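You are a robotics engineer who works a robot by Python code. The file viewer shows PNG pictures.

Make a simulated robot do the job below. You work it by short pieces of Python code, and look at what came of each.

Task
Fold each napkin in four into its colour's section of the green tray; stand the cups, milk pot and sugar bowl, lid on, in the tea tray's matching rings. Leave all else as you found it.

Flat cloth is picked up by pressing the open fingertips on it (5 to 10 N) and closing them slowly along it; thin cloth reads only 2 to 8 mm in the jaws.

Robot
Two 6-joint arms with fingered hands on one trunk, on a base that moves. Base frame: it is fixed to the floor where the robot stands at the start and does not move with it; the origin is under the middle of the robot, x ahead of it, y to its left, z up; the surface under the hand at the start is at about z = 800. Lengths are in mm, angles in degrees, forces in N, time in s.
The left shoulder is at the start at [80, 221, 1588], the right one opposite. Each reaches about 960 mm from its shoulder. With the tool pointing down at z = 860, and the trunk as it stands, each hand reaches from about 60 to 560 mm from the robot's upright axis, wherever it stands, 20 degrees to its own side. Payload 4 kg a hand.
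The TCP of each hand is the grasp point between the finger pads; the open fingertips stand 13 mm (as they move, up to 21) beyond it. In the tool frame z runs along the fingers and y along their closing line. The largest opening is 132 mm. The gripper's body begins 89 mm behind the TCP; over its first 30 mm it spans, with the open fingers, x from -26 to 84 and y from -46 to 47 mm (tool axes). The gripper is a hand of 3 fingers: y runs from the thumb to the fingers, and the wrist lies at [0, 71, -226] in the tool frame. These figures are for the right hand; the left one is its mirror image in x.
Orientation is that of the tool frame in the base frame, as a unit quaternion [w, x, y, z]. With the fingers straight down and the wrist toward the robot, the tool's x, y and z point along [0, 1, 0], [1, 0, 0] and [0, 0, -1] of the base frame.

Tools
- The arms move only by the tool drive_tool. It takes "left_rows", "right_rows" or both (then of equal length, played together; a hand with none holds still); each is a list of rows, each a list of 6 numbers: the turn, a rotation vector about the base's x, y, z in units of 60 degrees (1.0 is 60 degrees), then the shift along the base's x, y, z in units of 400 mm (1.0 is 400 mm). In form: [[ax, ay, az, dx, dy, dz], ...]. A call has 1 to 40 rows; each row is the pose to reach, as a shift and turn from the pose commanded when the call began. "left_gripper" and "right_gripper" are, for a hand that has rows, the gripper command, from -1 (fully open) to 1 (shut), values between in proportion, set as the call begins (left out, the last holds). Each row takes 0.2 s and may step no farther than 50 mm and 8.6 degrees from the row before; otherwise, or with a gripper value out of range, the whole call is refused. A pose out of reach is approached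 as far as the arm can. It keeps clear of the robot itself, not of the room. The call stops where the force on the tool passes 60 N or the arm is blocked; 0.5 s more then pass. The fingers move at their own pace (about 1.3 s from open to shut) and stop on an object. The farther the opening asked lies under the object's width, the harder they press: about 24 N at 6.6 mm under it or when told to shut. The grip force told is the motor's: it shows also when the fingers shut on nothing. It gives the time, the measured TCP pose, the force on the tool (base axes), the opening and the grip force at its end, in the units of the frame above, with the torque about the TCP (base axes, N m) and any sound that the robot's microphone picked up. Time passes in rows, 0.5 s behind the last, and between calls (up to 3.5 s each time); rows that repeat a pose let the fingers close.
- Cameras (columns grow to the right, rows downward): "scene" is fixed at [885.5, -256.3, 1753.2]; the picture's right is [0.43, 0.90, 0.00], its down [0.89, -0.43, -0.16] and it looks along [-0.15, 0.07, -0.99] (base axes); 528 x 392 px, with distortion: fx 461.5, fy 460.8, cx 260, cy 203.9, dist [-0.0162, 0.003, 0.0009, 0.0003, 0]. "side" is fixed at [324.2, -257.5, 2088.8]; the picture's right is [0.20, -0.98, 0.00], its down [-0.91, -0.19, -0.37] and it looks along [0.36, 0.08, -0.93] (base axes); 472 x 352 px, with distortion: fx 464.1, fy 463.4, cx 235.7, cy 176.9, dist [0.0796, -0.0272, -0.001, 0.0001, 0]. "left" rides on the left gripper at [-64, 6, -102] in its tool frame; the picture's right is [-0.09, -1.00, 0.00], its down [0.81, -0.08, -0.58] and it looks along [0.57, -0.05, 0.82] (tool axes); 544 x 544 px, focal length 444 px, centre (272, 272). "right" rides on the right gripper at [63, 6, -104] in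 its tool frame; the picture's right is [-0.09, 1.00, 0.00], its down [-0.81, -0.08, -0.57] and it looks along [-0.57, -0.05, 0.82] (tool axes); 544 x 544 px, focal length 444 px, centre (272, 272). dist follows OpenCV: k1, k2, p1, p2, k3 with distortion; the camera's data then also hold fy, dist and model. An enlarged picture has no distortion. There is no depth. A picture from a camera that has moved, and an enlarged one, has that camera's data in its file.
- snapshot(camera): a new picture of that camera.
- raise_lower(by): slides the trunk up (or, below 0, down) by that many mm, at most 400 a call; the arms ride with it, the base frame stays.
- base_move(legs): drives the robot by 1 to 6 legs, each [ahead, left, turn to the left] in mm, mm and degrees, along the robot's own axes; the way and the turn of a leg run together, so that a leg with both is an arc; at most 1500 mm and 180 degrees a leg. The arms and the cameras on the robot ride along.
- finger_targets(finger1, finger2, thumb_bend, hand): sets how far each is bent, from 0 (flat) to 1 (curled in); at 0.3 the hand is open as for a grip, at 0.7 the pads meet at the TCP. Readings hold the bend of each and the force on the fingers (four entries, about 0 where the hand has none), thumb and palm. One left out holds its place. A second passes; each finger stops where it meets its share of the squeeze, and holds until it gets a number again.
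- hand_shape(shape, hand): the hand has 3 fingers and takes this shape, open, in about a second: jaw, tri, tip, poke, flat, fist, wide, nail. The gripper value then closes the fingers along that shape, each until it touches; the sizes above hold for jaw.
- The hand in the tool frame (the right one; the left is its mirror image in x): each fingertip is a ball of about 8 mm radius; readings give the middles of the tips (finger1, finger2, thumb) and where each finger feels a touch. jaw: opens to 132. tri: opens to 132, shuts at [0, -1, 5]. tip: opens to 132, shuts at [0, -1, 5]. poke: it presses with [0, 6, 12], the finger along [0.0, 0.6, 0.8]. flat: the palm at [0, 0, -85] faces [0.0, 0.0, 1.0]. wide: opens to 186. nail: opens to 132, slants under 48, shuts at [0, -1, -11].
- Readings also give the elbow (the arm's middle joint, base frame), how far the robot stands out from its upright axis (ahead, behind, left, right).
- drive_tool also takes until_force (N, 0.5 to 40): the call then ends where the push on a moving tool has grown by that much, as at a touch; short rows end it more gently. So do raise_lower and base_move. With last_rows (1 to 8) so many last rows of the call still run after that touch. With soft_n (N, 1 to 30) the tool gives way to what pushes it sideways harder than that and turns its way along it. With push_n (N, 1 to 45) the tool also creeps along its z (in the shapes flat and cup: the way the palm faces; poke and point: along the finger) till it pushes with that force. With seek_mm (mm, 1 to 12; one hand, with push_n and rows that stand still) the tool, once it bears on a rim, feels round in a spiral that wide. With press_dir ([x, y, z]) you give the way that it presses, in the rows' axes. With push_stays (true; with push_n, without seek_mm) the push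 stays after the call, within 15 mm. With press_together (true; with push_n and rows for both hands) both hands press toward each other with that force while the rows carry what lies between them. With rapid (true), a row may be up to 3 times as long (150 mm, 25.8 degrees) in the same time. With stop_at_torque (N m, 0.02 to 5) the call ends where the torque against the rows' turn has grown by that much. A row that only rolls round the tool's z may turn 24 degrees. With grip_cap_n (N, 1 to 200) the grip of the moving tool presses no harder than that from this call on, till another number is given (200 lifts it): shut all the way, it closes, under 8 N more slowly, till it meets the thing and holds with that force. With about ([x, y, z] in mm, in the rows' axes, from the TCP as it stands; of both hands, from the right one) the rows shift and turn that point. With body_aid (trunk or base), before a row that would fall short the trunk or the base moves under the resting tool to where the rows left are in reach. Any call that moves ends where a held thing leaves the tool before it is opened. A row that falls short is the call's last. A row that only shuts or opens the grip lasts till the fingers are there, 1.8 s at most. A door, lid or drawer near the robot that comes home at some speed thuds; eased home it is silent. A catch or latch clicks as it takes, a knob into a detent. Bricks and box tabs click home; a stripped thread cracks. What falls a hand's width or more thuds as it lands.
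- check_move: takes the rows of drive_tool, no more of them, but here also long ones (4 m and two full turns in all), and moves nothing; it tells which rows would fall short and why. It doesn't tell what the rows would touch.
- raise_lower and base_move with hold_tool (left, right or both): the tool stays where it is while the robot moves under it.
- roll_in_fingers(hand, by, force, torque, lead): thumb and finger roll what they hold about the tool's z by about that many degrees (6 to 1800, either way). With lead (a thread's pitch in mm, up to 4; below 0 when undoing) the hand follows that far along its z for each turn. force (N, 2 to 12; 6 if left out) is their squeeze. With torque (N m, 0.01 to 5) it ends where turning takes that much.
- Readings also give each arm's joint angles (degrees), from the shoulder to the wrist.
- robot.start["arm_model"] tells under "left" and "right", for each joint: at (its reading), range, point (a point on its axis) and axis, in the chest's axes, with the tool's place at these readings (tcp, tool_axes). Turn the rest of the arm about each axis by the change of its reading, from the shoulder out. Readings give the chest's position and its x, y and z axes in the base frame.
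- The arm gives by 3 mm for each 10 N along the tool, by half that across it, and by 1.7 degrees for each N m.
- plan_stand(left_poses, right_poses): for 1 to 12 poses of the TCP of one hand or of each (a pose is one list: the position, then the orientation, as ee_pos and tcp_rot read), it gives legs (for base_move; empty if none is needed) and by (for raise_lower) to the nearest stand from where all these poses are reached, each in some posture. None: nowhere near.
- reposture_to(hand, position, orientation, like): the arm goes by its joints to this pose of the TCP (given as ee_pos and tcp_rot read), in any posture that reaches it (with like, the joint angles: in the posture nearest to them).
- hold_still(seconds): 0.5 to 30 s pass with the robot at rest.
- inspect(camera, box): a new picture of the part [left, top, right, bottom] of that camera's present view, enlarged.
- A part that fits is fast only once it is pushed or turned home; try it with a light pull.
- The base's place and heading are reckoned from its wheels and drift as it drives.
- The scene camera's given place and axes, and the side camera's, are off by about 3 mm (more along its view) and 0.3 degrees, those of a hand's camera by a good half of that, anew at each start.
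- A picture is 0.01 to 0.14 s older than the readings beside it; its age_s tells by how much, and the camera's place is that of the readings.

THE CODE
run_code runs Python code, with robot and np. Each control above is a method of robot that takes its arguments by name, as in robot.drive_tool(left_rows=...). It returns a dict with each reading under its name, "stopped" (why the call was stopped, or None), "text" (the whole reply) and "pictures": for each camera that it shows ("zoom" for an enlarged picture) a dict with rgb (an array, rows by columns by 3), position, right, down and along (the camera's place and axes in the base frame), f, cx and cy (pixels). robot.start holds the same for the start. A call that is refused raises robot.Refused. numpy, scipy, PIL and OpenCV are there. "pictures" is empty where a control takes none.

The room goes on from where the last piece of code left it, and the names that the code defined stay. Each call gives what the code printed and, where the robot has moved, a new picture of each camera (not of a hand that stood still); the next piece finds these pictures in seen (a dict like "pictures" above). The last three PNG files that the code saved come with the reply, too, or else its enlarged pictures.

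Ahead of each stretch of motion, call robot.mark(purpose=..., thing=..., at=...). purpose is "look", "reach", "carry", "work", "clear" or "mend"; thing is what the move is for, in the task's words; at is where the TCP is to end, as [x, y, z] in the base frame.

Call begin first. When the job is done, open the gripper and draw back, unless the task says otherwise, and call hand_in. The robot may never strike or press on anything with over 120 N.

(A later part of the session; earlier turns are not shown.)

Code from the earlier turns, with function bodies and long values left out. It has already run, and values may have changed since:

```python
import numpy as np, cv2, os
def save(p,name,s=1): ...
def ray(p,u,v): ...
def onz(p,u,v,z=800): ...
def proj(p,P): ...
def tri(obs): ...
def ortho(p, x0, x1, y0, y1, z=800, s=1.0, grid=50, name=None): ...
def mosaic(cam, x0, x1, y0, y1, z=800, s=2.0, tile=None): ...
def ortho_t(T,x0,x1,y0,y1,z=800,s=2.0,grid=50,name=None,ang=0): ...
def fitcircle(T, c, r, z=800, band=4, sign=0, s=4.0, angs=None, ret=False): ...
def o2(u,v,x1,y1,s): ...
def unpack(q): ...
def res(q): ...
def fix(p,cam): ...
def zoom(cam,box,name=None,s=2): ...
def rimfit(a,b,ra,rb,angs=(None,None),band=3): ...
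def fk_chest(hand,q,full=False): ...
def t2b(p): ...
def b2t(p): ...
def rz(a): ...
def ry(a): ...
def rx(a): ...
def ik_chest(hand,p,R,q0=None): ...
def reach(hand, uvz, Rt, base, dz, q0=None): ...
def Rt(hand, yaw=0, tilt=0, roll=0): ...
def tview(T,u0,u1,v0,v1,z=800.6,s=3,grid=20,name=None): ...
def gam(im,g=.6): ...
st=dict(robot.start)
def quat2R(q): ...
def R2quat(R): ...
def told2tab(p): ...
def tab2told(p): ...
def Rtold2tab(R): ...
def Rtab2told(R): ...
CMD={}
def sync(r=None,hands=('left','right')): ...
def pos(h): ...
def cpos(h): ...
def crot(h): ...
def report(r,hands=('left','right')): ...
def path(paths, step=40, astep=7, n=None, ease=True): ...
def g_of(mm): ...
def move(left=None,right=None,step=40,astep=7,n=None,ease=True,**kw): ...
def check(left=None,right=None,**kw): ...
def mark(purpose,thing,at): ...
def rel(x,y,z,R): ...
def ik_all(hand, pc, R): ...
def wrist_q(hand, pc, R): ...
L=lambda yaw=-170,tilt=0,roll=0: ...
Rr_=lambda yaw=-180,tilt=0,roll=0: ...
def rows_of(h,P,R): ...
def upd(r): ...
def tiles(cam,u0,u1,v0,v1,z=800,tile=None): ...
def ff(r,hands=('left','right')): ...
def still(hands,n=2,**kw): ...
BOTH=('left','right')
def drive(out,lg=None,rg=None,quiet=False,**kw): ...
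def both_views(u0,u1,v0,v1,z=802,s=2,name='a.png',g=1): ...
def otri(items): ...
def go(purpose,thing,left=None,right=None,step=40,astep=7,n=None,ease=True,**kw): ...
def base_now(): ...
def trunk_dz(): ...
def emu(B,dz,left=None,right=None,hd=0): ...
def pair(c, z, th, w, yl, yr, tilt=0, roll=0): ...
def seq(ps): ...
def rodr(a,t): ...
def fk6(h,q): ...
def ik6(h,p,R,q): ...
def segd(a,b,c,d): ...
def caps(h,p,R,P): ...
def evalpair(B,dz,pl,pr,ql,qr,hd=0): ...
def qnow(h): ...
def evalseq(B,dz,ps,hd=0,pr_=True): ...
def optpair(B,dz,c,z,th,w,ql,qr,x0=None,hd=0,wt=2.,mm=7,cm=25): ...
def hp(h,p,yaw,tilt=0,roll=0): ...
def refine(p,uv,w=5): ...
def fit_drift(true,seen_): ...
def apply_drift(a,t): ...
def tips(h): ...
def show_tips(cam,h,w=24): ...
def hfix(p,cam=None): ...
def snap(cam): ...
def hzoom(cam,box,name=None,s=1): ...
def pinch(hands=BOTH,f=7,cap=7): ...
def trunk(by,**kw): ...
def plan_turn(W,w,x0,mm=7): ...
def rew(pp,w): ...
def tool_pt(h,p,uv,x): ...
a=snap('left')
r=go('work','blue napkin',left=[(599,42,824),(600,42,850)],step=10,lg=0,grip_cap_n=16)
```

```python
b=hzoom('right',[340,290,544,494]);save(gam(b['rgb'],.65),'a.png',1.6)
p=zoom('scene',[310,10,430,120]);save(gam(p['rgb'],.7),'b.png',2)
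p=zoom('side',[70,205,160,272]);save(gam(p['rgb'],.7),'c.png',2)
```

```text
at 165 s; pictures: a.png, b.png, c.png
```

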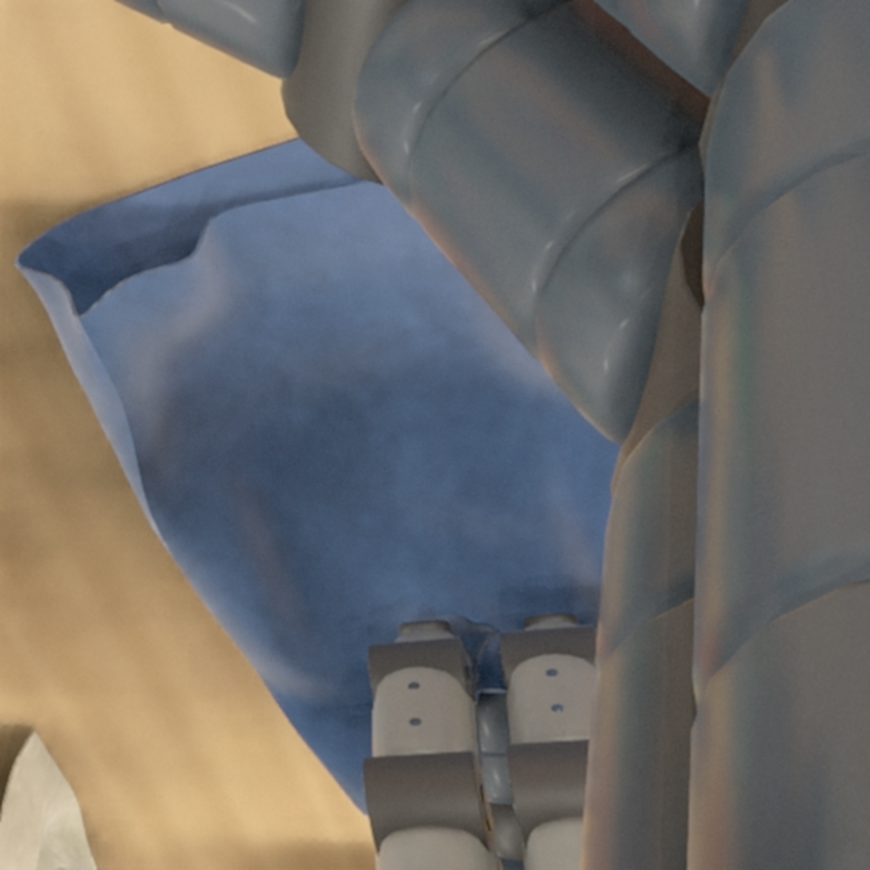

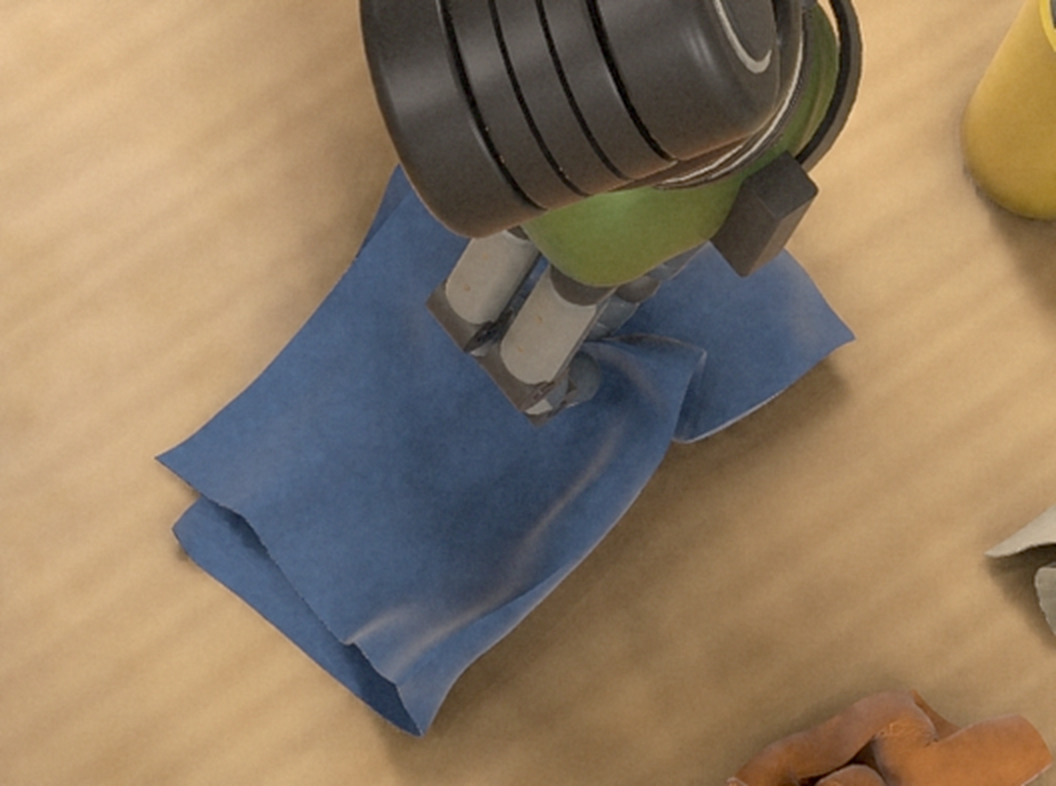

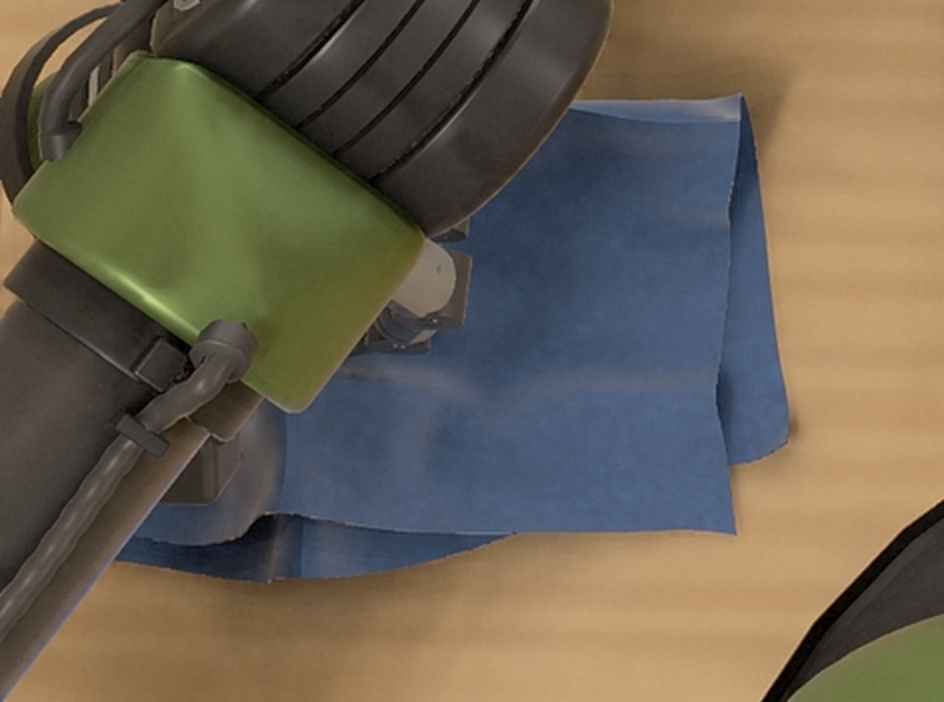

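```python
r=go('mend','blue napkin',left=[(599,42,820)],step=12,quiet=True)
r=still(['left'],3,push_n=5,quiet=True)
r=still(['left'],3,push_n=5,lg=50);ff(r,['left'])
sync()
r=go('mend','blue napkin',left=[(599,42,845)],step=15,quiet=True)
r=robot.hand_shape(shape='tip',hand='left');upd(r);print(r['text'][:600])
_=both_views(480,700,-130,210,g=.8)
```

```text
t 169.2 stopped None
  left [598.5  42.9 815.4] F [-0.1, -0.3, 6.4] open 50.5 grip 0.1 q [-34.4, -6.2, 0.0, 92.4, -34.8, -106.9, -62.0]
   left fingers [0.0, 0.0, 0.0, 0.0, 0.0, 0.0] tips [[-11.6, 33.2, 5.2], [12.1, 33.1, 5.8], [0.1, -33.8, 4.2]] tq [-0.12, 0.01, -0.04]
time_s: 171.4
left_ee_pos: [577.3, 168.7, 842.7]
left_tcp_rot: [-0.003, 0.996, 0.091, 0.0]
left_ft_force: [1.1, -0.8, -0.6]
left_ft_torque: [0.14, 0.14, -0.01]
left_opening: 130.8
left_grip_force: 0.0
left_shape: tip
left_bend: [0.31, 0.31, 0.3]
left_finger forces: [0.0, 0.1, 0.0, 0.1, 0.0, 0.0]
left_fingertips: [[-12.8, 71.7, 6.2], [12.1, 71.5, 5.6], [-0.1, -73.7, 4.8]]
left_joint angles: [-34.6, -6.6, 0.0, 97.3, -35.8, -110.9, -64.7]
left_elbow: [272.1, 226.0, 1102.0]
right_ee_pos: [643.5, -126.1, 959.2]
right_tcp_rot: [0.075, -0.656, 0.75, -0.041]
right_ft_force: [-1.4, 1.0, -0.7]
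right_ft_
at 171 s; pictures: scene, left, side, a.png
```

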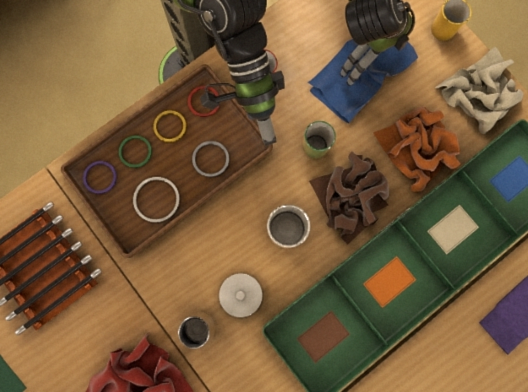

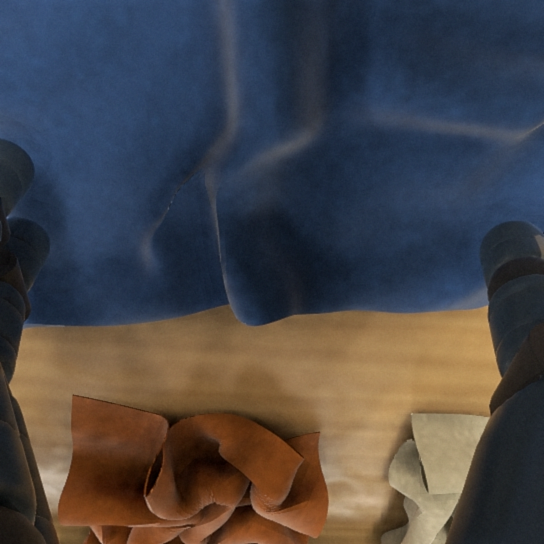

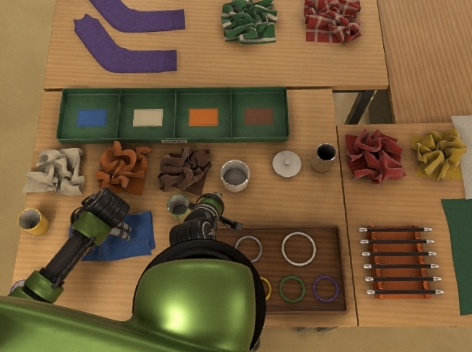

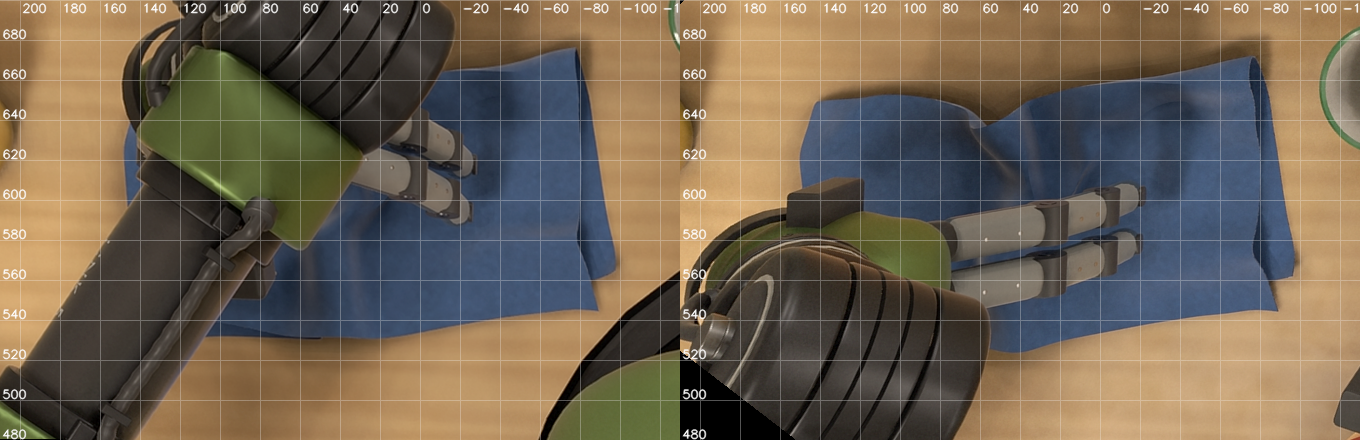

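```python
r=robot.hand_shape(shape='jaw',hand='left');upd(r);sync()
r=go('mend','blue napkin',left=[((620,45,842),L(-90,0)),((627,46,821),L(-90,0))],step=12,lg=92)
r=still(['left'],3,push_n=6,quiet=True)
r=still(['left'],3,push_n=6,lg=122);ff(r,['left'])
_=both_views(480,700,-130,210,g=.8)
```

```text
t 173.9 stopped None
  left [627.1  45.4 820.9] F [0.2, -1.0, 0.2] open 90.2 grip 0.1 q [-31.4, -2.7, 0.0, 89.8, -35.3, -106.9, -63.5]
t 176.7 stopped None
  left [627.3  45.5 815.3] F [0.0, -1.3, 7.5] open 120.0 grip 1.6 q [-31.3, -2.5, 0.0, 88.6, -35.2, -105.9, -62.8]
   left fingers [0.1, 0.0, 0.0, 0.0, 0.0, 0.1] tips [[-12.0, 67.8, 5.9], [11.3, 63.7, 7.3], [-0.8, -63.0, 6.4]] tq [0.08, -0.02, -0.02]
at 177 s; pictures: scene, left, side, a.png
```

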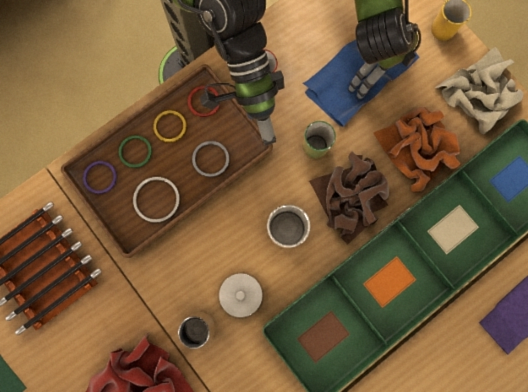

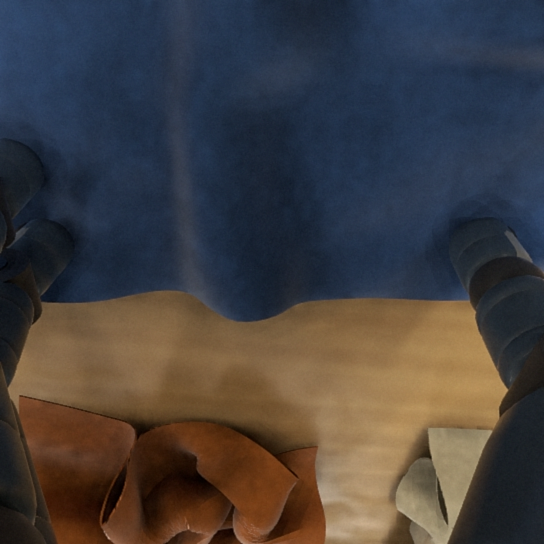

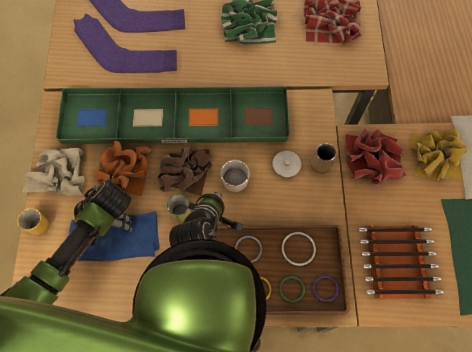

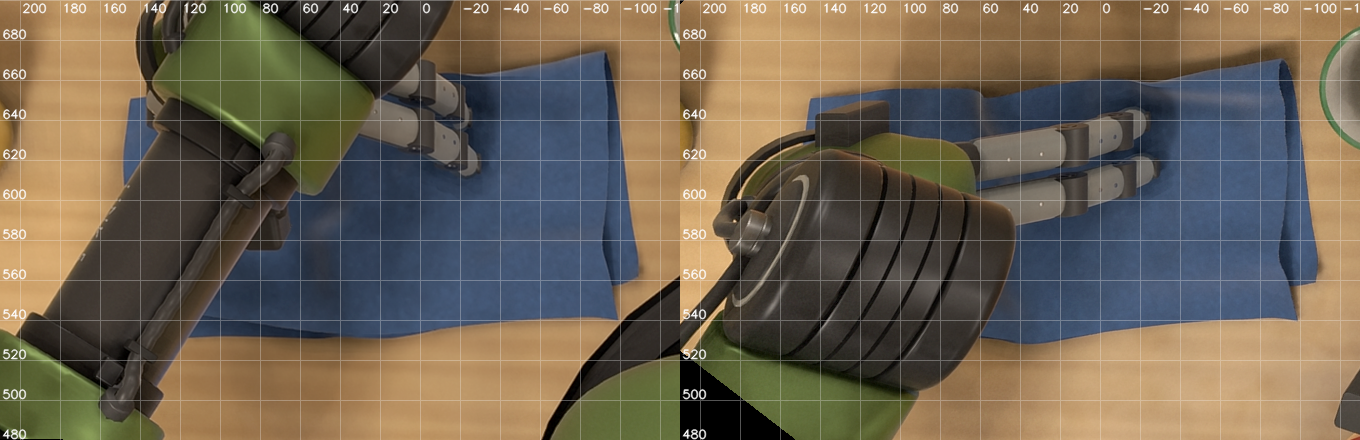

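```python
def slide_turn(h,c0,c1,ang,n=4):
    p0=cpos(h);R0_=crot(h);off=p0-np.array([*c0,p0[2]]);W=[]
    for s in np.linspace(0,1,n+1)[1:]:
        c=np.array(c0)+(np.array(c1)-np.array(c0))*min(1,s*1.6)
        W.append((np.array([*c,p0[2]])+rz(ang*s)@off,rz(ang*s)@R0_))
    return W
r=go('work','blue napkin',left=slide_turn('left',(597,28),(562,38),-94),astep=7,push_n=7);ff(r,['left'])
_=both_views(410,730,-90,170,g=.8)
```

```text
t 180.7 stopped None
  left [577.7   6.2 813.6] F [2.0, -0.3, 6.0] open 116.6 grip 0.4 q [-38.1, -20.3, 0.0, 104.2, -26.4, -52.3, -135.7]
   left fingers [0.0, 0.0, 0.1, 0.0, 0.0, 0.1] tips [[-11.5, 69.3, 6.2], [10.9, 65.1, 5.1], [-0.3, -67.4, 4.2]] tq [0.01, 0.24, 0.14]
at 181 s; pictures: scene, left, side, a.png
```

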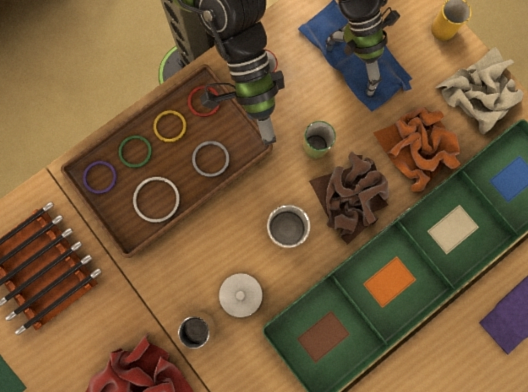

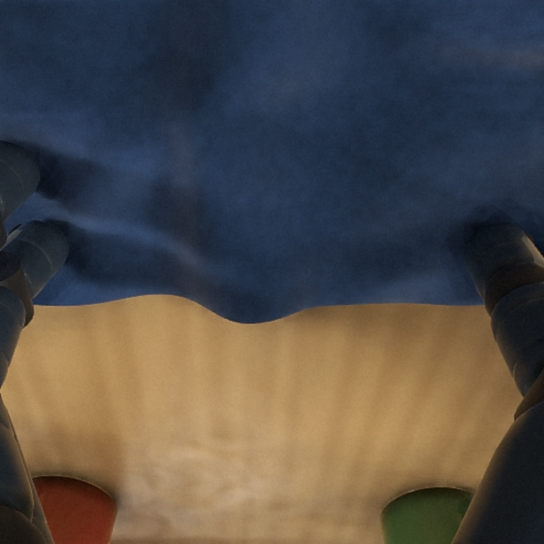

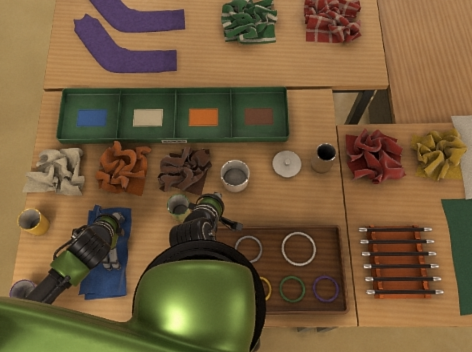

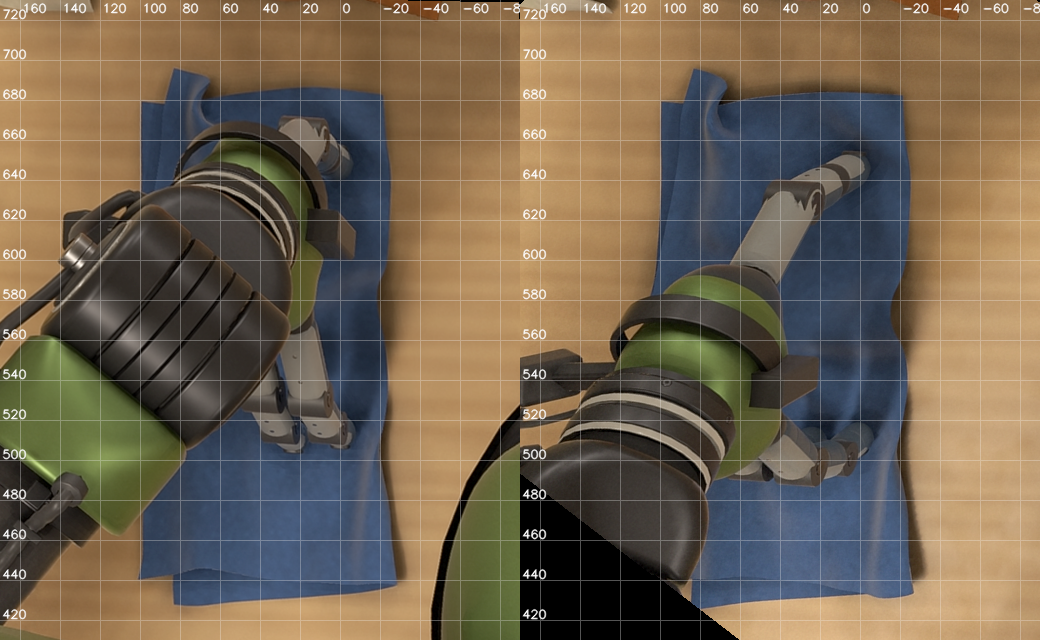

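```python
sync()
for w,roll in ((49,3),(49,5),(49,7),(45,7)):
    lp,rp=seq([pair((566,34),870,0,w,-183,-183,0,roll),pair((566,34),815,0,w,-183,-183,0,roll)])
    print(w,roll,emu(base_now()[:2],trunk_dz(),[((578,40,860),L(-183))]+lp,[((590,-150,940),Rr_(-175))]+rp,hd=base_now()[2]), evalseq(base_now()[:2],trunk_dz(),list(zip(lp,rp)),pr_=False).round())
```

```text
49 3 every row is in reach [[14. 40.  5.]
 [16. 50.  5.]]
49 5 every row is in reach [[11. 39. 16.]
 [13. 49. 16.]]
49 7 every row is in reach [[ 8. 39. 24.]
 [ 9. 49. 24.]]
45 7 every row is in reach [[10. 39. 16.]
 [11. 49. 16.]]
at 181 s; pictures: scene, side
```

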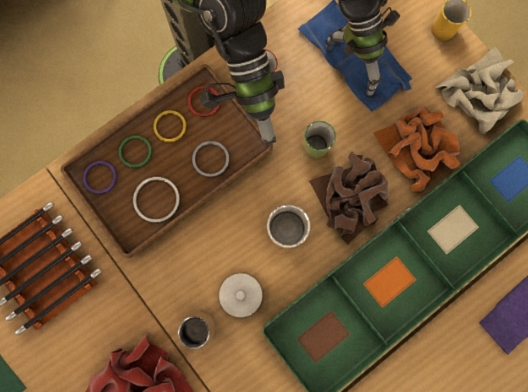

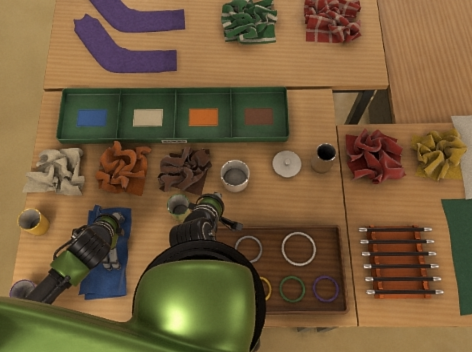

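```python
for w,roll in ((55,0),(49,0),(45,0),(42,3),(38,3),(30,0)):
    lp,rp=seq([pair((566,34),870,0,w,-183,-183,0,roll)])
    print(w,roll,emu(base_now()[:2],trunk_dz(),[((578,40,860),L(-183))]+lp,[((590,-150,940),Rr_(-175))]+rp,hd=base_now()[2])[:250], evalseq(base_now()[:2],trunk_dz(),list(zip(lp,rp)),pr_=False).round())
```

```text
55 0 every row is in reach [[15. 41. -7.]]
49 0 every row is in reach [[ 17.  41. -18.]]
45 0 every row is in reach [[ 18.  42. -26.]]
42 3 every row is in reach [[16. 41. -9.]]
38 3 every row is in reach [[ 17.  41. -17.]]
30 0 right hand would fall short: row 2 (row 2: the arm would meet the other arm; short by 25.0 mm and 1.0 degrees; the last pose is in reach with the trunk moved by -250.0 mm; with body_aid the robot looks for a place from which the rows are in reach) [[ 23.  42. -56.]]
at 181 s; pictures: scene, side
```

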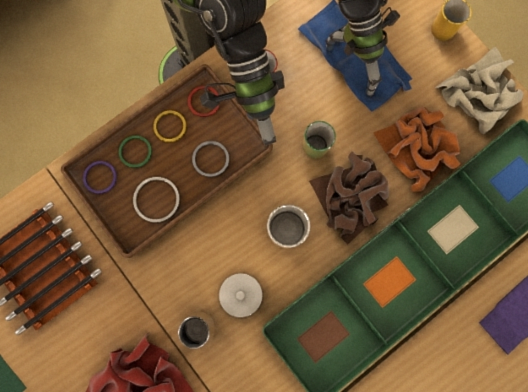

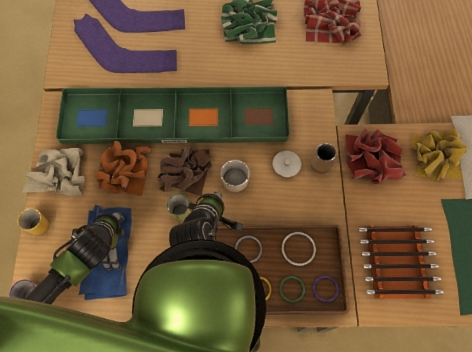

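```python
pl=[((577,8,838),L(-184)),((570,60,852),L(-183,0,2)),((566,80,848),L(-182,0,3)),((566,80,843),L(-182,0,3))]
pr=[((598,-240,955),Rr_(-163,8)),((580,-130,925),Rr_(-175,2,2)),((568,-35,880),Rr_(-181,0,3)),((566,-12,843),Rr_(-181,0,3))]
out=path(dict(left=pl,right=pr),step=35)
c=robot.check_move(**{h+'_rows':rows_of(h,*out[h]) for h in out});print(c['text'][:100]);assert 'every row' in c['text']
mark('reach','blue napkin',(566,80,843))
drive({h:(P[:2],R[:2]) for h,(P,R) in out.items()},quiet=True)
r=drive({h:(P[2:],R[2:]) for h,(P,R) in out.items()},lg=46,rg=46)
T,T2=both_views(410,730,-90,170,g=.8)
pl_=snap('left');pr_=snap('right')
ims=[tview([pl_],490,640,20,130,803,4.5,10),tview([pr_],490,640,-60,50,803,4.5,10)]
for im,h,v1 in zip(ims,BOTH,(130,50)):
    for X in tips(h):
        q=b2t(X);cv2.circle(im,(int((v1-q[1])*4.5),int((640-q[0])*4.5)),36,(255,255,0),1)
save(gam(np.hstack(ims),.7),'b.png')
```

```text
every row is in reach
left fingertips at the last pose, as now bent (base frame): [[466.0, 198.0, 83
t 184.5 stopped None
  left [566.5  81.1 843. ] F [-0.5, 0.3, -1.2] open 45.9 grip 0.0 q [-20.2, -29.1, 0.0, 114.7, -12.3, -46.7, -155.9]
  right [566.5 -11.1 843.1] F [-0.1, 0.2, 0.4] open 45.6 grip 0.0 q [-55.4, -10.6, 0.0, 101.2, -33.3, -66.4, -117.4]
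at 185 s; pictures: scene, right, left, side, a.png, b.png
```

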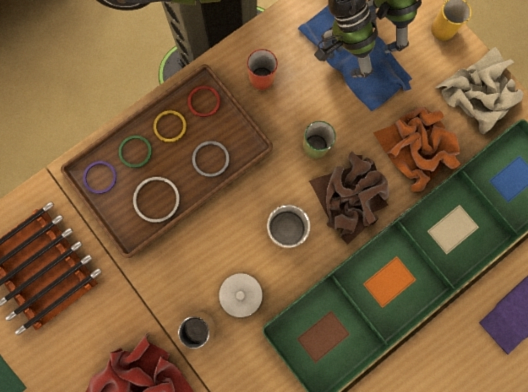

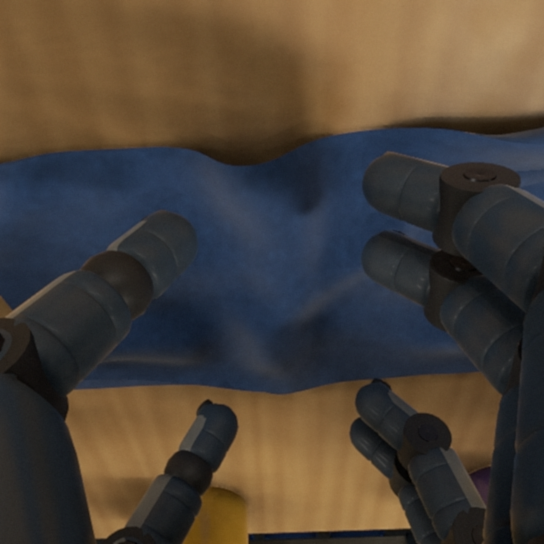

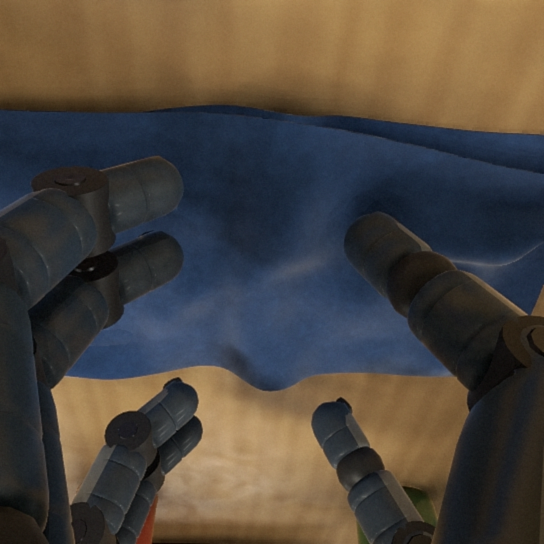

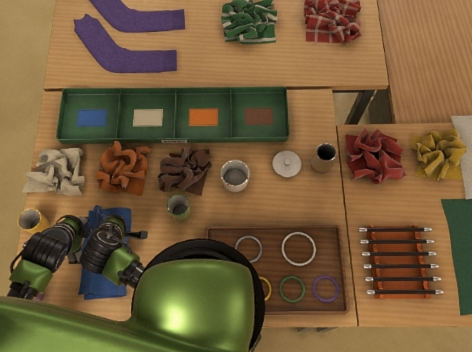

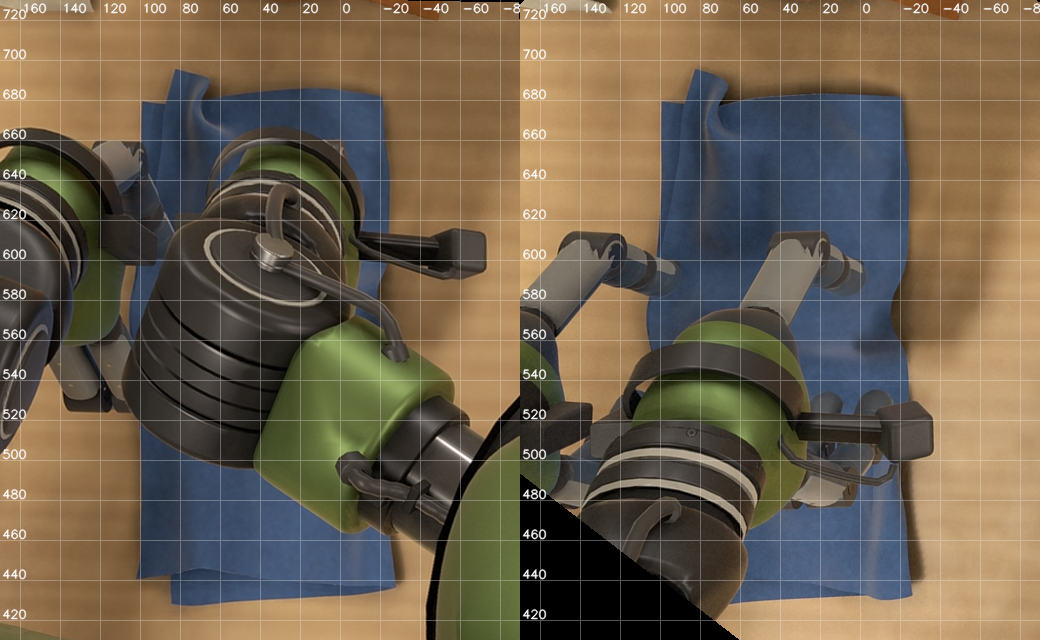

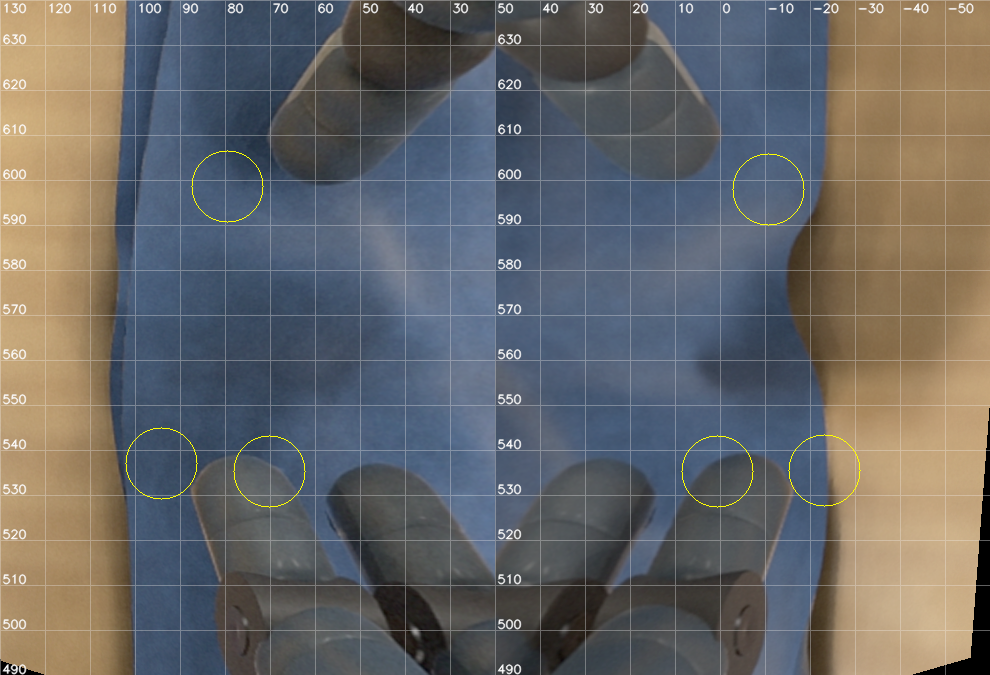

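```python
def pinch(hands=BOTH,f=8,cap=7,cap2=16,n=7):
    r=still(hands,4,push_n=f,quiet=True)
    print('pressed',[(pos(h).round(1),st[h+'_ft_force'],st[h+'_ft_torque']) for h in hands])
    kw={('lg' if h=='left' else 'rg'):0 for h in hands}
    r=still(hands,n,push_n=f,grip_cap_n=cap,**kw);ff(r,hands)
    if cap2: r=still(hands,2,push_n=4,grip_cap_n=cap2,**kw);ff(r,hands)
    for h in hands:
        p,R=CMD[h];CMD[h]=(p-np.array([0,0,.45*max(0,r[h+'_ft_force'][2])]),R)
    return r
r=go('reach','blue napkin',[((566,85,820),L(-182,0,2.5))],[((566,-7,820),Rr_(-181,0,2.5))],step=14)
r=pinch()
a=snap('left');b=snap('right');save(gam(np.hstack([a['rgb'],b['rgb']]),.7),'b.png')
r=go('work','blue napkin',[(566,85,825),(570,85,860)],[(566,-7,825),(570,-7,860)],step=12);ff(r)
```

```text
t 185.7 stopped None
  left [566.6  85.9 820.2] F [0.6, 0.3, -1.1] open 45.9 grip 0.1 q [-19.4, -28.6, 0.0, 110.5, -12.9, -42.8, -155.8]
  right [566.5  -7.1 820.1] F [0.5, 0.1, 0.3] open 45.6 grip 0.0 q [-55.8, -9.3, 0.0, 96.2, -34.2, -64.2, -115.1]
pressed [(array([566.3,  85.1, 815.5]), [-0.5, 1.2, 11.0], [0.11, 0.42, -0.01]), (array([566.4,  -6.7, 814.7]), [0.1, -2.3, 10.2], [-0.09, 0.1, 0.01])]
t 189.3 stopped None
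  left [566.6  84.7 815.5] F [-0.2, -0.7, 6.9] open 11.2 grip 6.5 q [-19.6, -28.2, 0.0, 109.4, -13.2, -42.1, -155.5]
  right [566.4  -5.6 815.2] F [-1.1, -0.2, 12.4] open 2.8 grip 0.0 q [-55.9, -9.1, 0.0, 95.0, -34.6, -63.1, -114.3]
   left fingers [0.0, 0.0, 0.1, 0.1, 0.0, 0.0] tips [[-12.1, 24.4, 3.1], [12.1, 12.4, 4.9], [0.1, -7.5, 4.5]] tq [0.07, 0.14, 0.03]
   right fingers [0.0, 0.0, 0.0, 0.0, 0.1, 0.0] tips [[12.4, 12.6, 4.4], [-11.5, 7.4, 5.8], [0.8, -11.2, 5.0]] tq [-0.02, 0.19, -0.01]
t 190.4 stopped None
  left [566.   84.6 814.8] F [-0.5, -1.6, 3.9] open 6.8 grip 16.2 q [-19.7, -28.3, 0.0, 109.4, -13.2, -42.1, -155.4]
  right [566.2  -6.1 815.5] F [-1.1, 1.5, 4.7] open 0.0 grip 16.3 q [-55.9, -9.1, 0.0, 95.2, -34.5, -63.4, -114.5]
   left fingers [0.0, 0.1, 0.1, 0.1, 0.0, 0.0] tips [[-12.0, 16.6, 2.8], [11.9, 8.8, 4.5], [0.2, -3.2, 2.0]] tq [0.07, 0.11, 0.01]
   right fingers [0.0, 0.0, 0.0, 0.0, 0.0, 0.0] tips [[12.3, 4.7, 5.5], [-11.9, 3.7, 4.6], [-0.4, -10.0, 4.7]] tq [-0.14, 0.1, -0.01]
t 192.4 stopped None
  left [570.3  85.5 859.1] F [0.5, -1.3, -2.4] open 3.4 grip 16.2 q [-19.2, -29.2, 0.0, 117.5, -11.4, -49.0, -158.1]
  right [570.2  -7.4 860.1] F [-0.7, 1.5, -0.3] open 0.0 grip 15.8 q [-55.3, -9.8, 0.0, 103.3, -32.5, -69.3, -119.6]
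   left fingers [0.0, 0.0, 0.1, 0.0, 0.0, 0.0] tips [[-11.8, 15.1, 3.0], [12.1, 8.9, 5.8], [0.7, -3.3, 2.2]] tq [-0.02, -0.07, 0.0]
   right fingers [0.1, 0.1, 0.0, 0.0, 0.0, 0.1] tips [[12.5, 4.3, 4.1], [-12.7, 3.8, 6.0], [-0.3, -9.1, 2.4]] tq [-0.02, -0.05, -0.01]
at 192 s; pictures: scene, right, left, side, b.png
```

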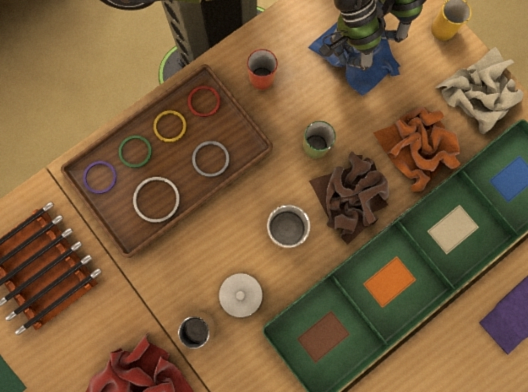

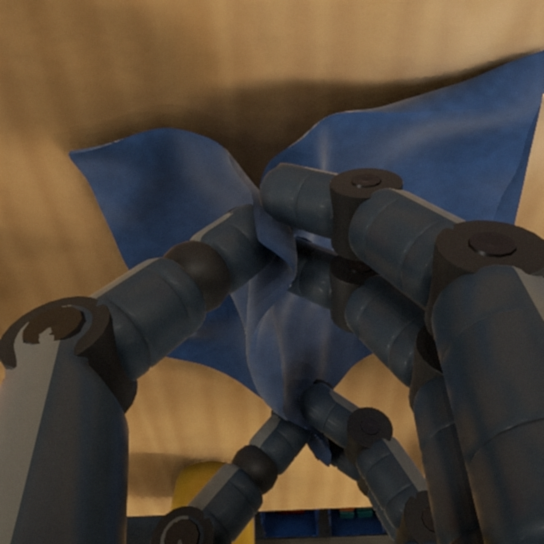

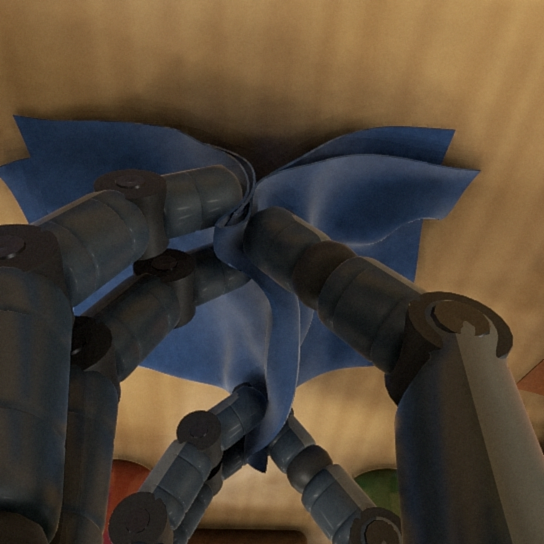

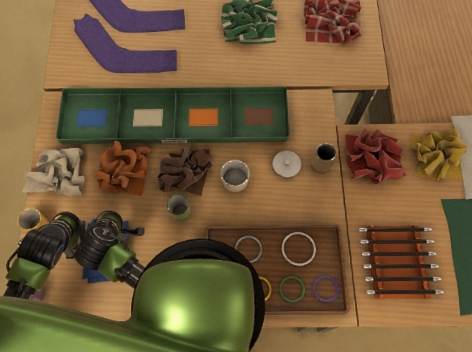

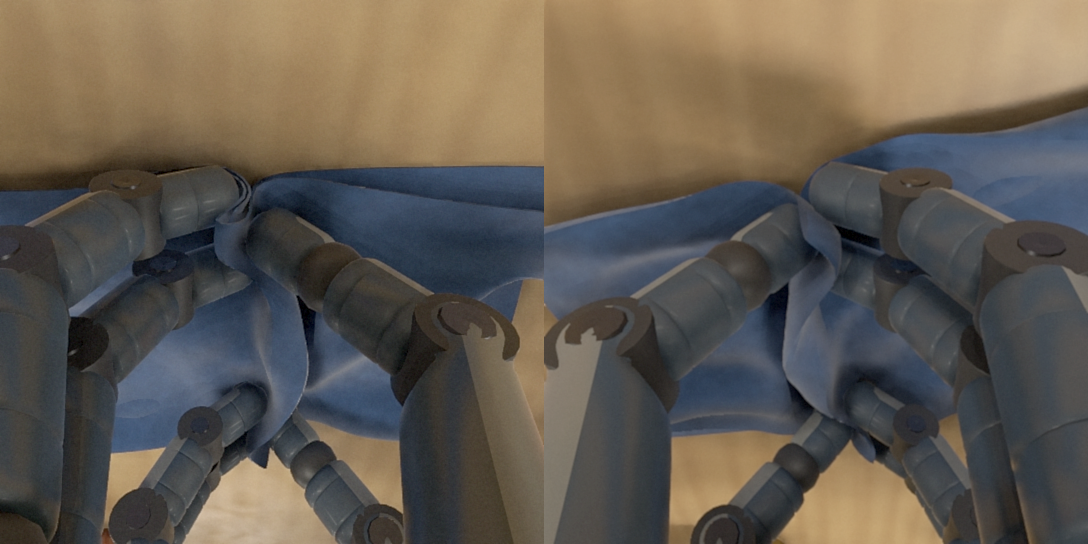

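```python
B=base_now()[:2]
def pr2(u,v,z,tilt,w=46,roll=4,yl=-170,yr=-180): return pair((u,v),z,0,w,yl,yr,tilt,roll)
ps=[pr2(600,45,930,3,roll=3,yl=-180),pr2(690,70,1010,15,yl=-175),pr2(820,105,1055,28),pr2(960,120,1065,36)]
evalseq(B,109,ps)
ps2=[pr2(960,120,965,36),pr2(1015,120,935,42),pr2(985,120,895,46),pr2(945,120,862,50)]
evalseq(B,209,ps2)
print(emu(B,209,*seq([pr2(690,70,910,15,yl=-175),pr2(820,105,955,28)]+ps2),hd=base_now()[2]))
```

```text
0 [ -17.  -26.  127.  -10.  -59. -161.] 11 [ -53.   -7.  112.  -32.  -76. -127.] 35 clear -8
1 [  -9.  -18.  131.   -8.  -60. -164.] 8 [ -49.    2.  112.  -37.  -73. -133.] 35 clear -7
2 [  -1.   -3.  120.   -6.  -50. -165.] 7 [ -44.   15.   97.  -44.  -59. -132.] 40 clear -13
3 [   1.   13.   98.   -4.  -36. -166.] 6 [ -36.   31.   71.  -53.  -42. -123.] 49 clear -13
0 [   1.   13.   98.   -4.  -36. -166.] 6 [ -36.   31.   71.  -53.  -42. -123.] 49 clear -13
1 [   1.   18.   82.   -8.  -19. -162.] 10 [-34.  38.  50. -77. -32. -97.] 48 clear -13
2 [   1.   12.   82.  -17.   -9. -153.] 19 [-36.  33.  50. -94. -33. -80.] 48 clear -13
3 [   1.    5.   82.   55.    3. -225.] -53 [ -39.   27.   51. -106.  -38.  -68.] 49 clear -13
left hand would fall short: row 6 (row 6: the arm can't take that pose from this posture; short by 13.0 mm and 1.0 degrees; another posture of the arm reaches the last pose; with body_aid the robot looks for a place from which the rows are in reach)
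at 192 s; pictures: scene, side
```

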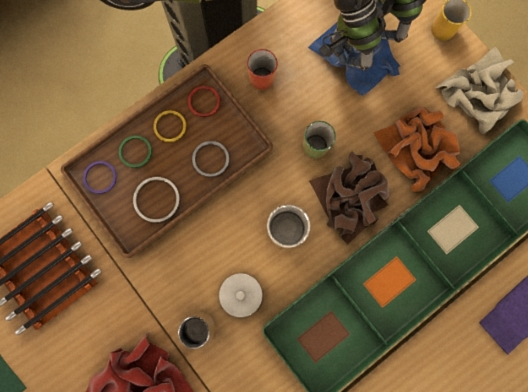

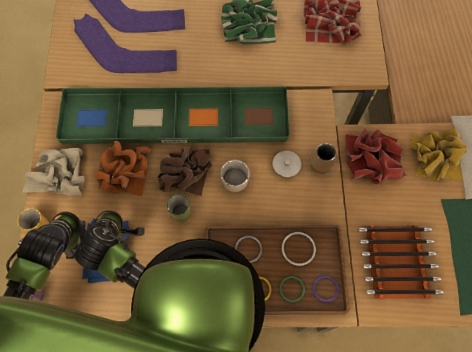

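```python
def pr2(u,v,z,tilt,w=46,rl=3,rr=7,yl=-163,yr=-184):
    return (np.array([u,v+w,z],float),Rt('left',yl,tilt,rl)),(np.array([u,v-w,z],float),Rt('right',yr,tilt,rr))
ps=[pr2(600,45,930,3,rl=3,rr=4,yl=-178,yr=-181),pr2(690,70,1010,15,yl=-170,rr=6),pr2(820,105,1055,28),pr2(960,120,1065,36)]
evalseq(B,109,ps)
ps2=[pr2(960,120,965,36),pr2(1015,120,935,42),pr2(985,120,895,46),pr2(965,120,878,48),pr2(945,120,862,50)]
evalseq(B,209,ps2)
print(emu(B,209,*seq([pr2(690,70,910,15,yl=-170,rr=6),pr2(820,105,955,28)]+ps2),hd=base_now()[2]))
r=check(*seq(ps),step=35)
```

```text
0 [ -17.  -26.  127.  -12.  -60. -158.] 14 [ -52.   -7.  112.  -31.  -75. -127.] 35 clear -6
1 [ -11.  -17.  131.  -15.  -61. -157.] 15 [ -48.    1.  114.  -34.  -70. -136.] 33 clear -4
2 [  -4.   -3.  120.  -15.  -52. -154.] 18 [ -42.   14.   99.  -39.  -55. -137.] 35 clear -8
3 [  -1.   14.   98.  -15.  -38. -153.] 19 [ -35.   29.   73.  -46.  -37. -130.] 42 clear -8
0 [  -1.   14.   98.  -15.  -38. -153.] 19 [ -35.   29.   73.  -46.  -37. -130.] 42 clear -8
1 [  -1.   19.   82.  -25.  -22. -141.] 31 [ -33.   36.   53.  -73.  -26. -102.] 51 clear -8
2 [  -1.   12.   82.  -44.  -13. -122.] 50 [-35.  31.  53. -94. -27. -82.] 51 clear -8
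3 [  -1.    9.   82.  -64.  -10. -102.] 65 [ -36.   28.   54. -102.  -29.  -74.] 52 clear -8
4 [ -1.   5.  82. -93.  -9. -72.] 65 [ -38.   25.   54. -109.  -32.  -67.] 52 clear -8
every row is in reach
17 rows: every row is in reach
left fingertips at the last pose, as now bent (base frame): [[890.0, 371.0, 1051.0], [906.0, 353.0, 1057.0], [907.0, 368.0, 1064.0]]
right fingertips at the last pose, as now bent (base frame): [[927.0, 265.0, 1059.0], [920.0, 288.0, 1059.0], [932.0, 279.0, 1068.0]]
at 192 s; pictures: scene, side
```

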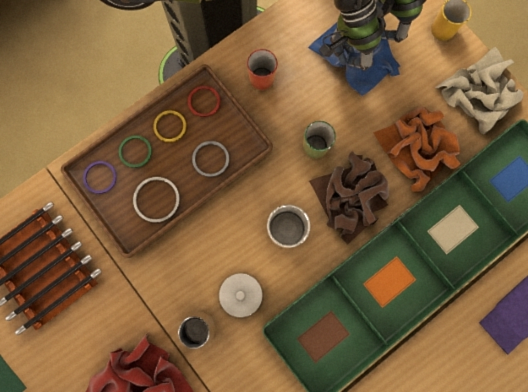

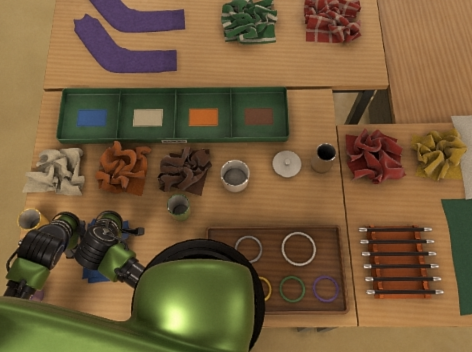

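```python
r=go('carry','blue napkin',*seq(ps),step=35);ff(r)
a=snap('left');b=snap('right');save(gam(np.hstack([a['rgb'],b['rgb']]),.7),'b.png')
p=zoom('side',[45,70,155,160]);save(gam(p['rgb'],.7),'c.png',2)
```

```text
t 196.5 stopped None
  left [ 960.2  166.8 1063.8] F [1.5, -3.3, -0.6] open 3.7 grip 16.3 q [-0.8, 13.0, 0.0, 98.4, -14.5, -38.2, -153.5]
  right [ 960.2   73.9 1065.2] F [-1.5, 4.6, -1.4] open 0.0 grip 15.7 q [-35.3, 28.2, 0.0, 74.8, -47.0, -38.0, -129.7]
   left fingers [0.0, 0.0, 0.1, 0.0, 0.0, 0.1] tips [[-12.0, 14.4, 3.0], [12.1, 8.9, 5.8], [0.7, -3.3, 2.2]] tq [0.17, 0.04, 0.11]
   right fingers [0.0, 0.0, 0.0, 0.0, 0.0, 0.0] tips [[12.5, 4.3, 4.1], [-12.7, 3.8, 6.0], [-0.2, -8.2, 3.4]] tq [-0.16, -0.22, -0.26]
at 197 s; pictures: scene, right, left, side, b.png, c.png
```

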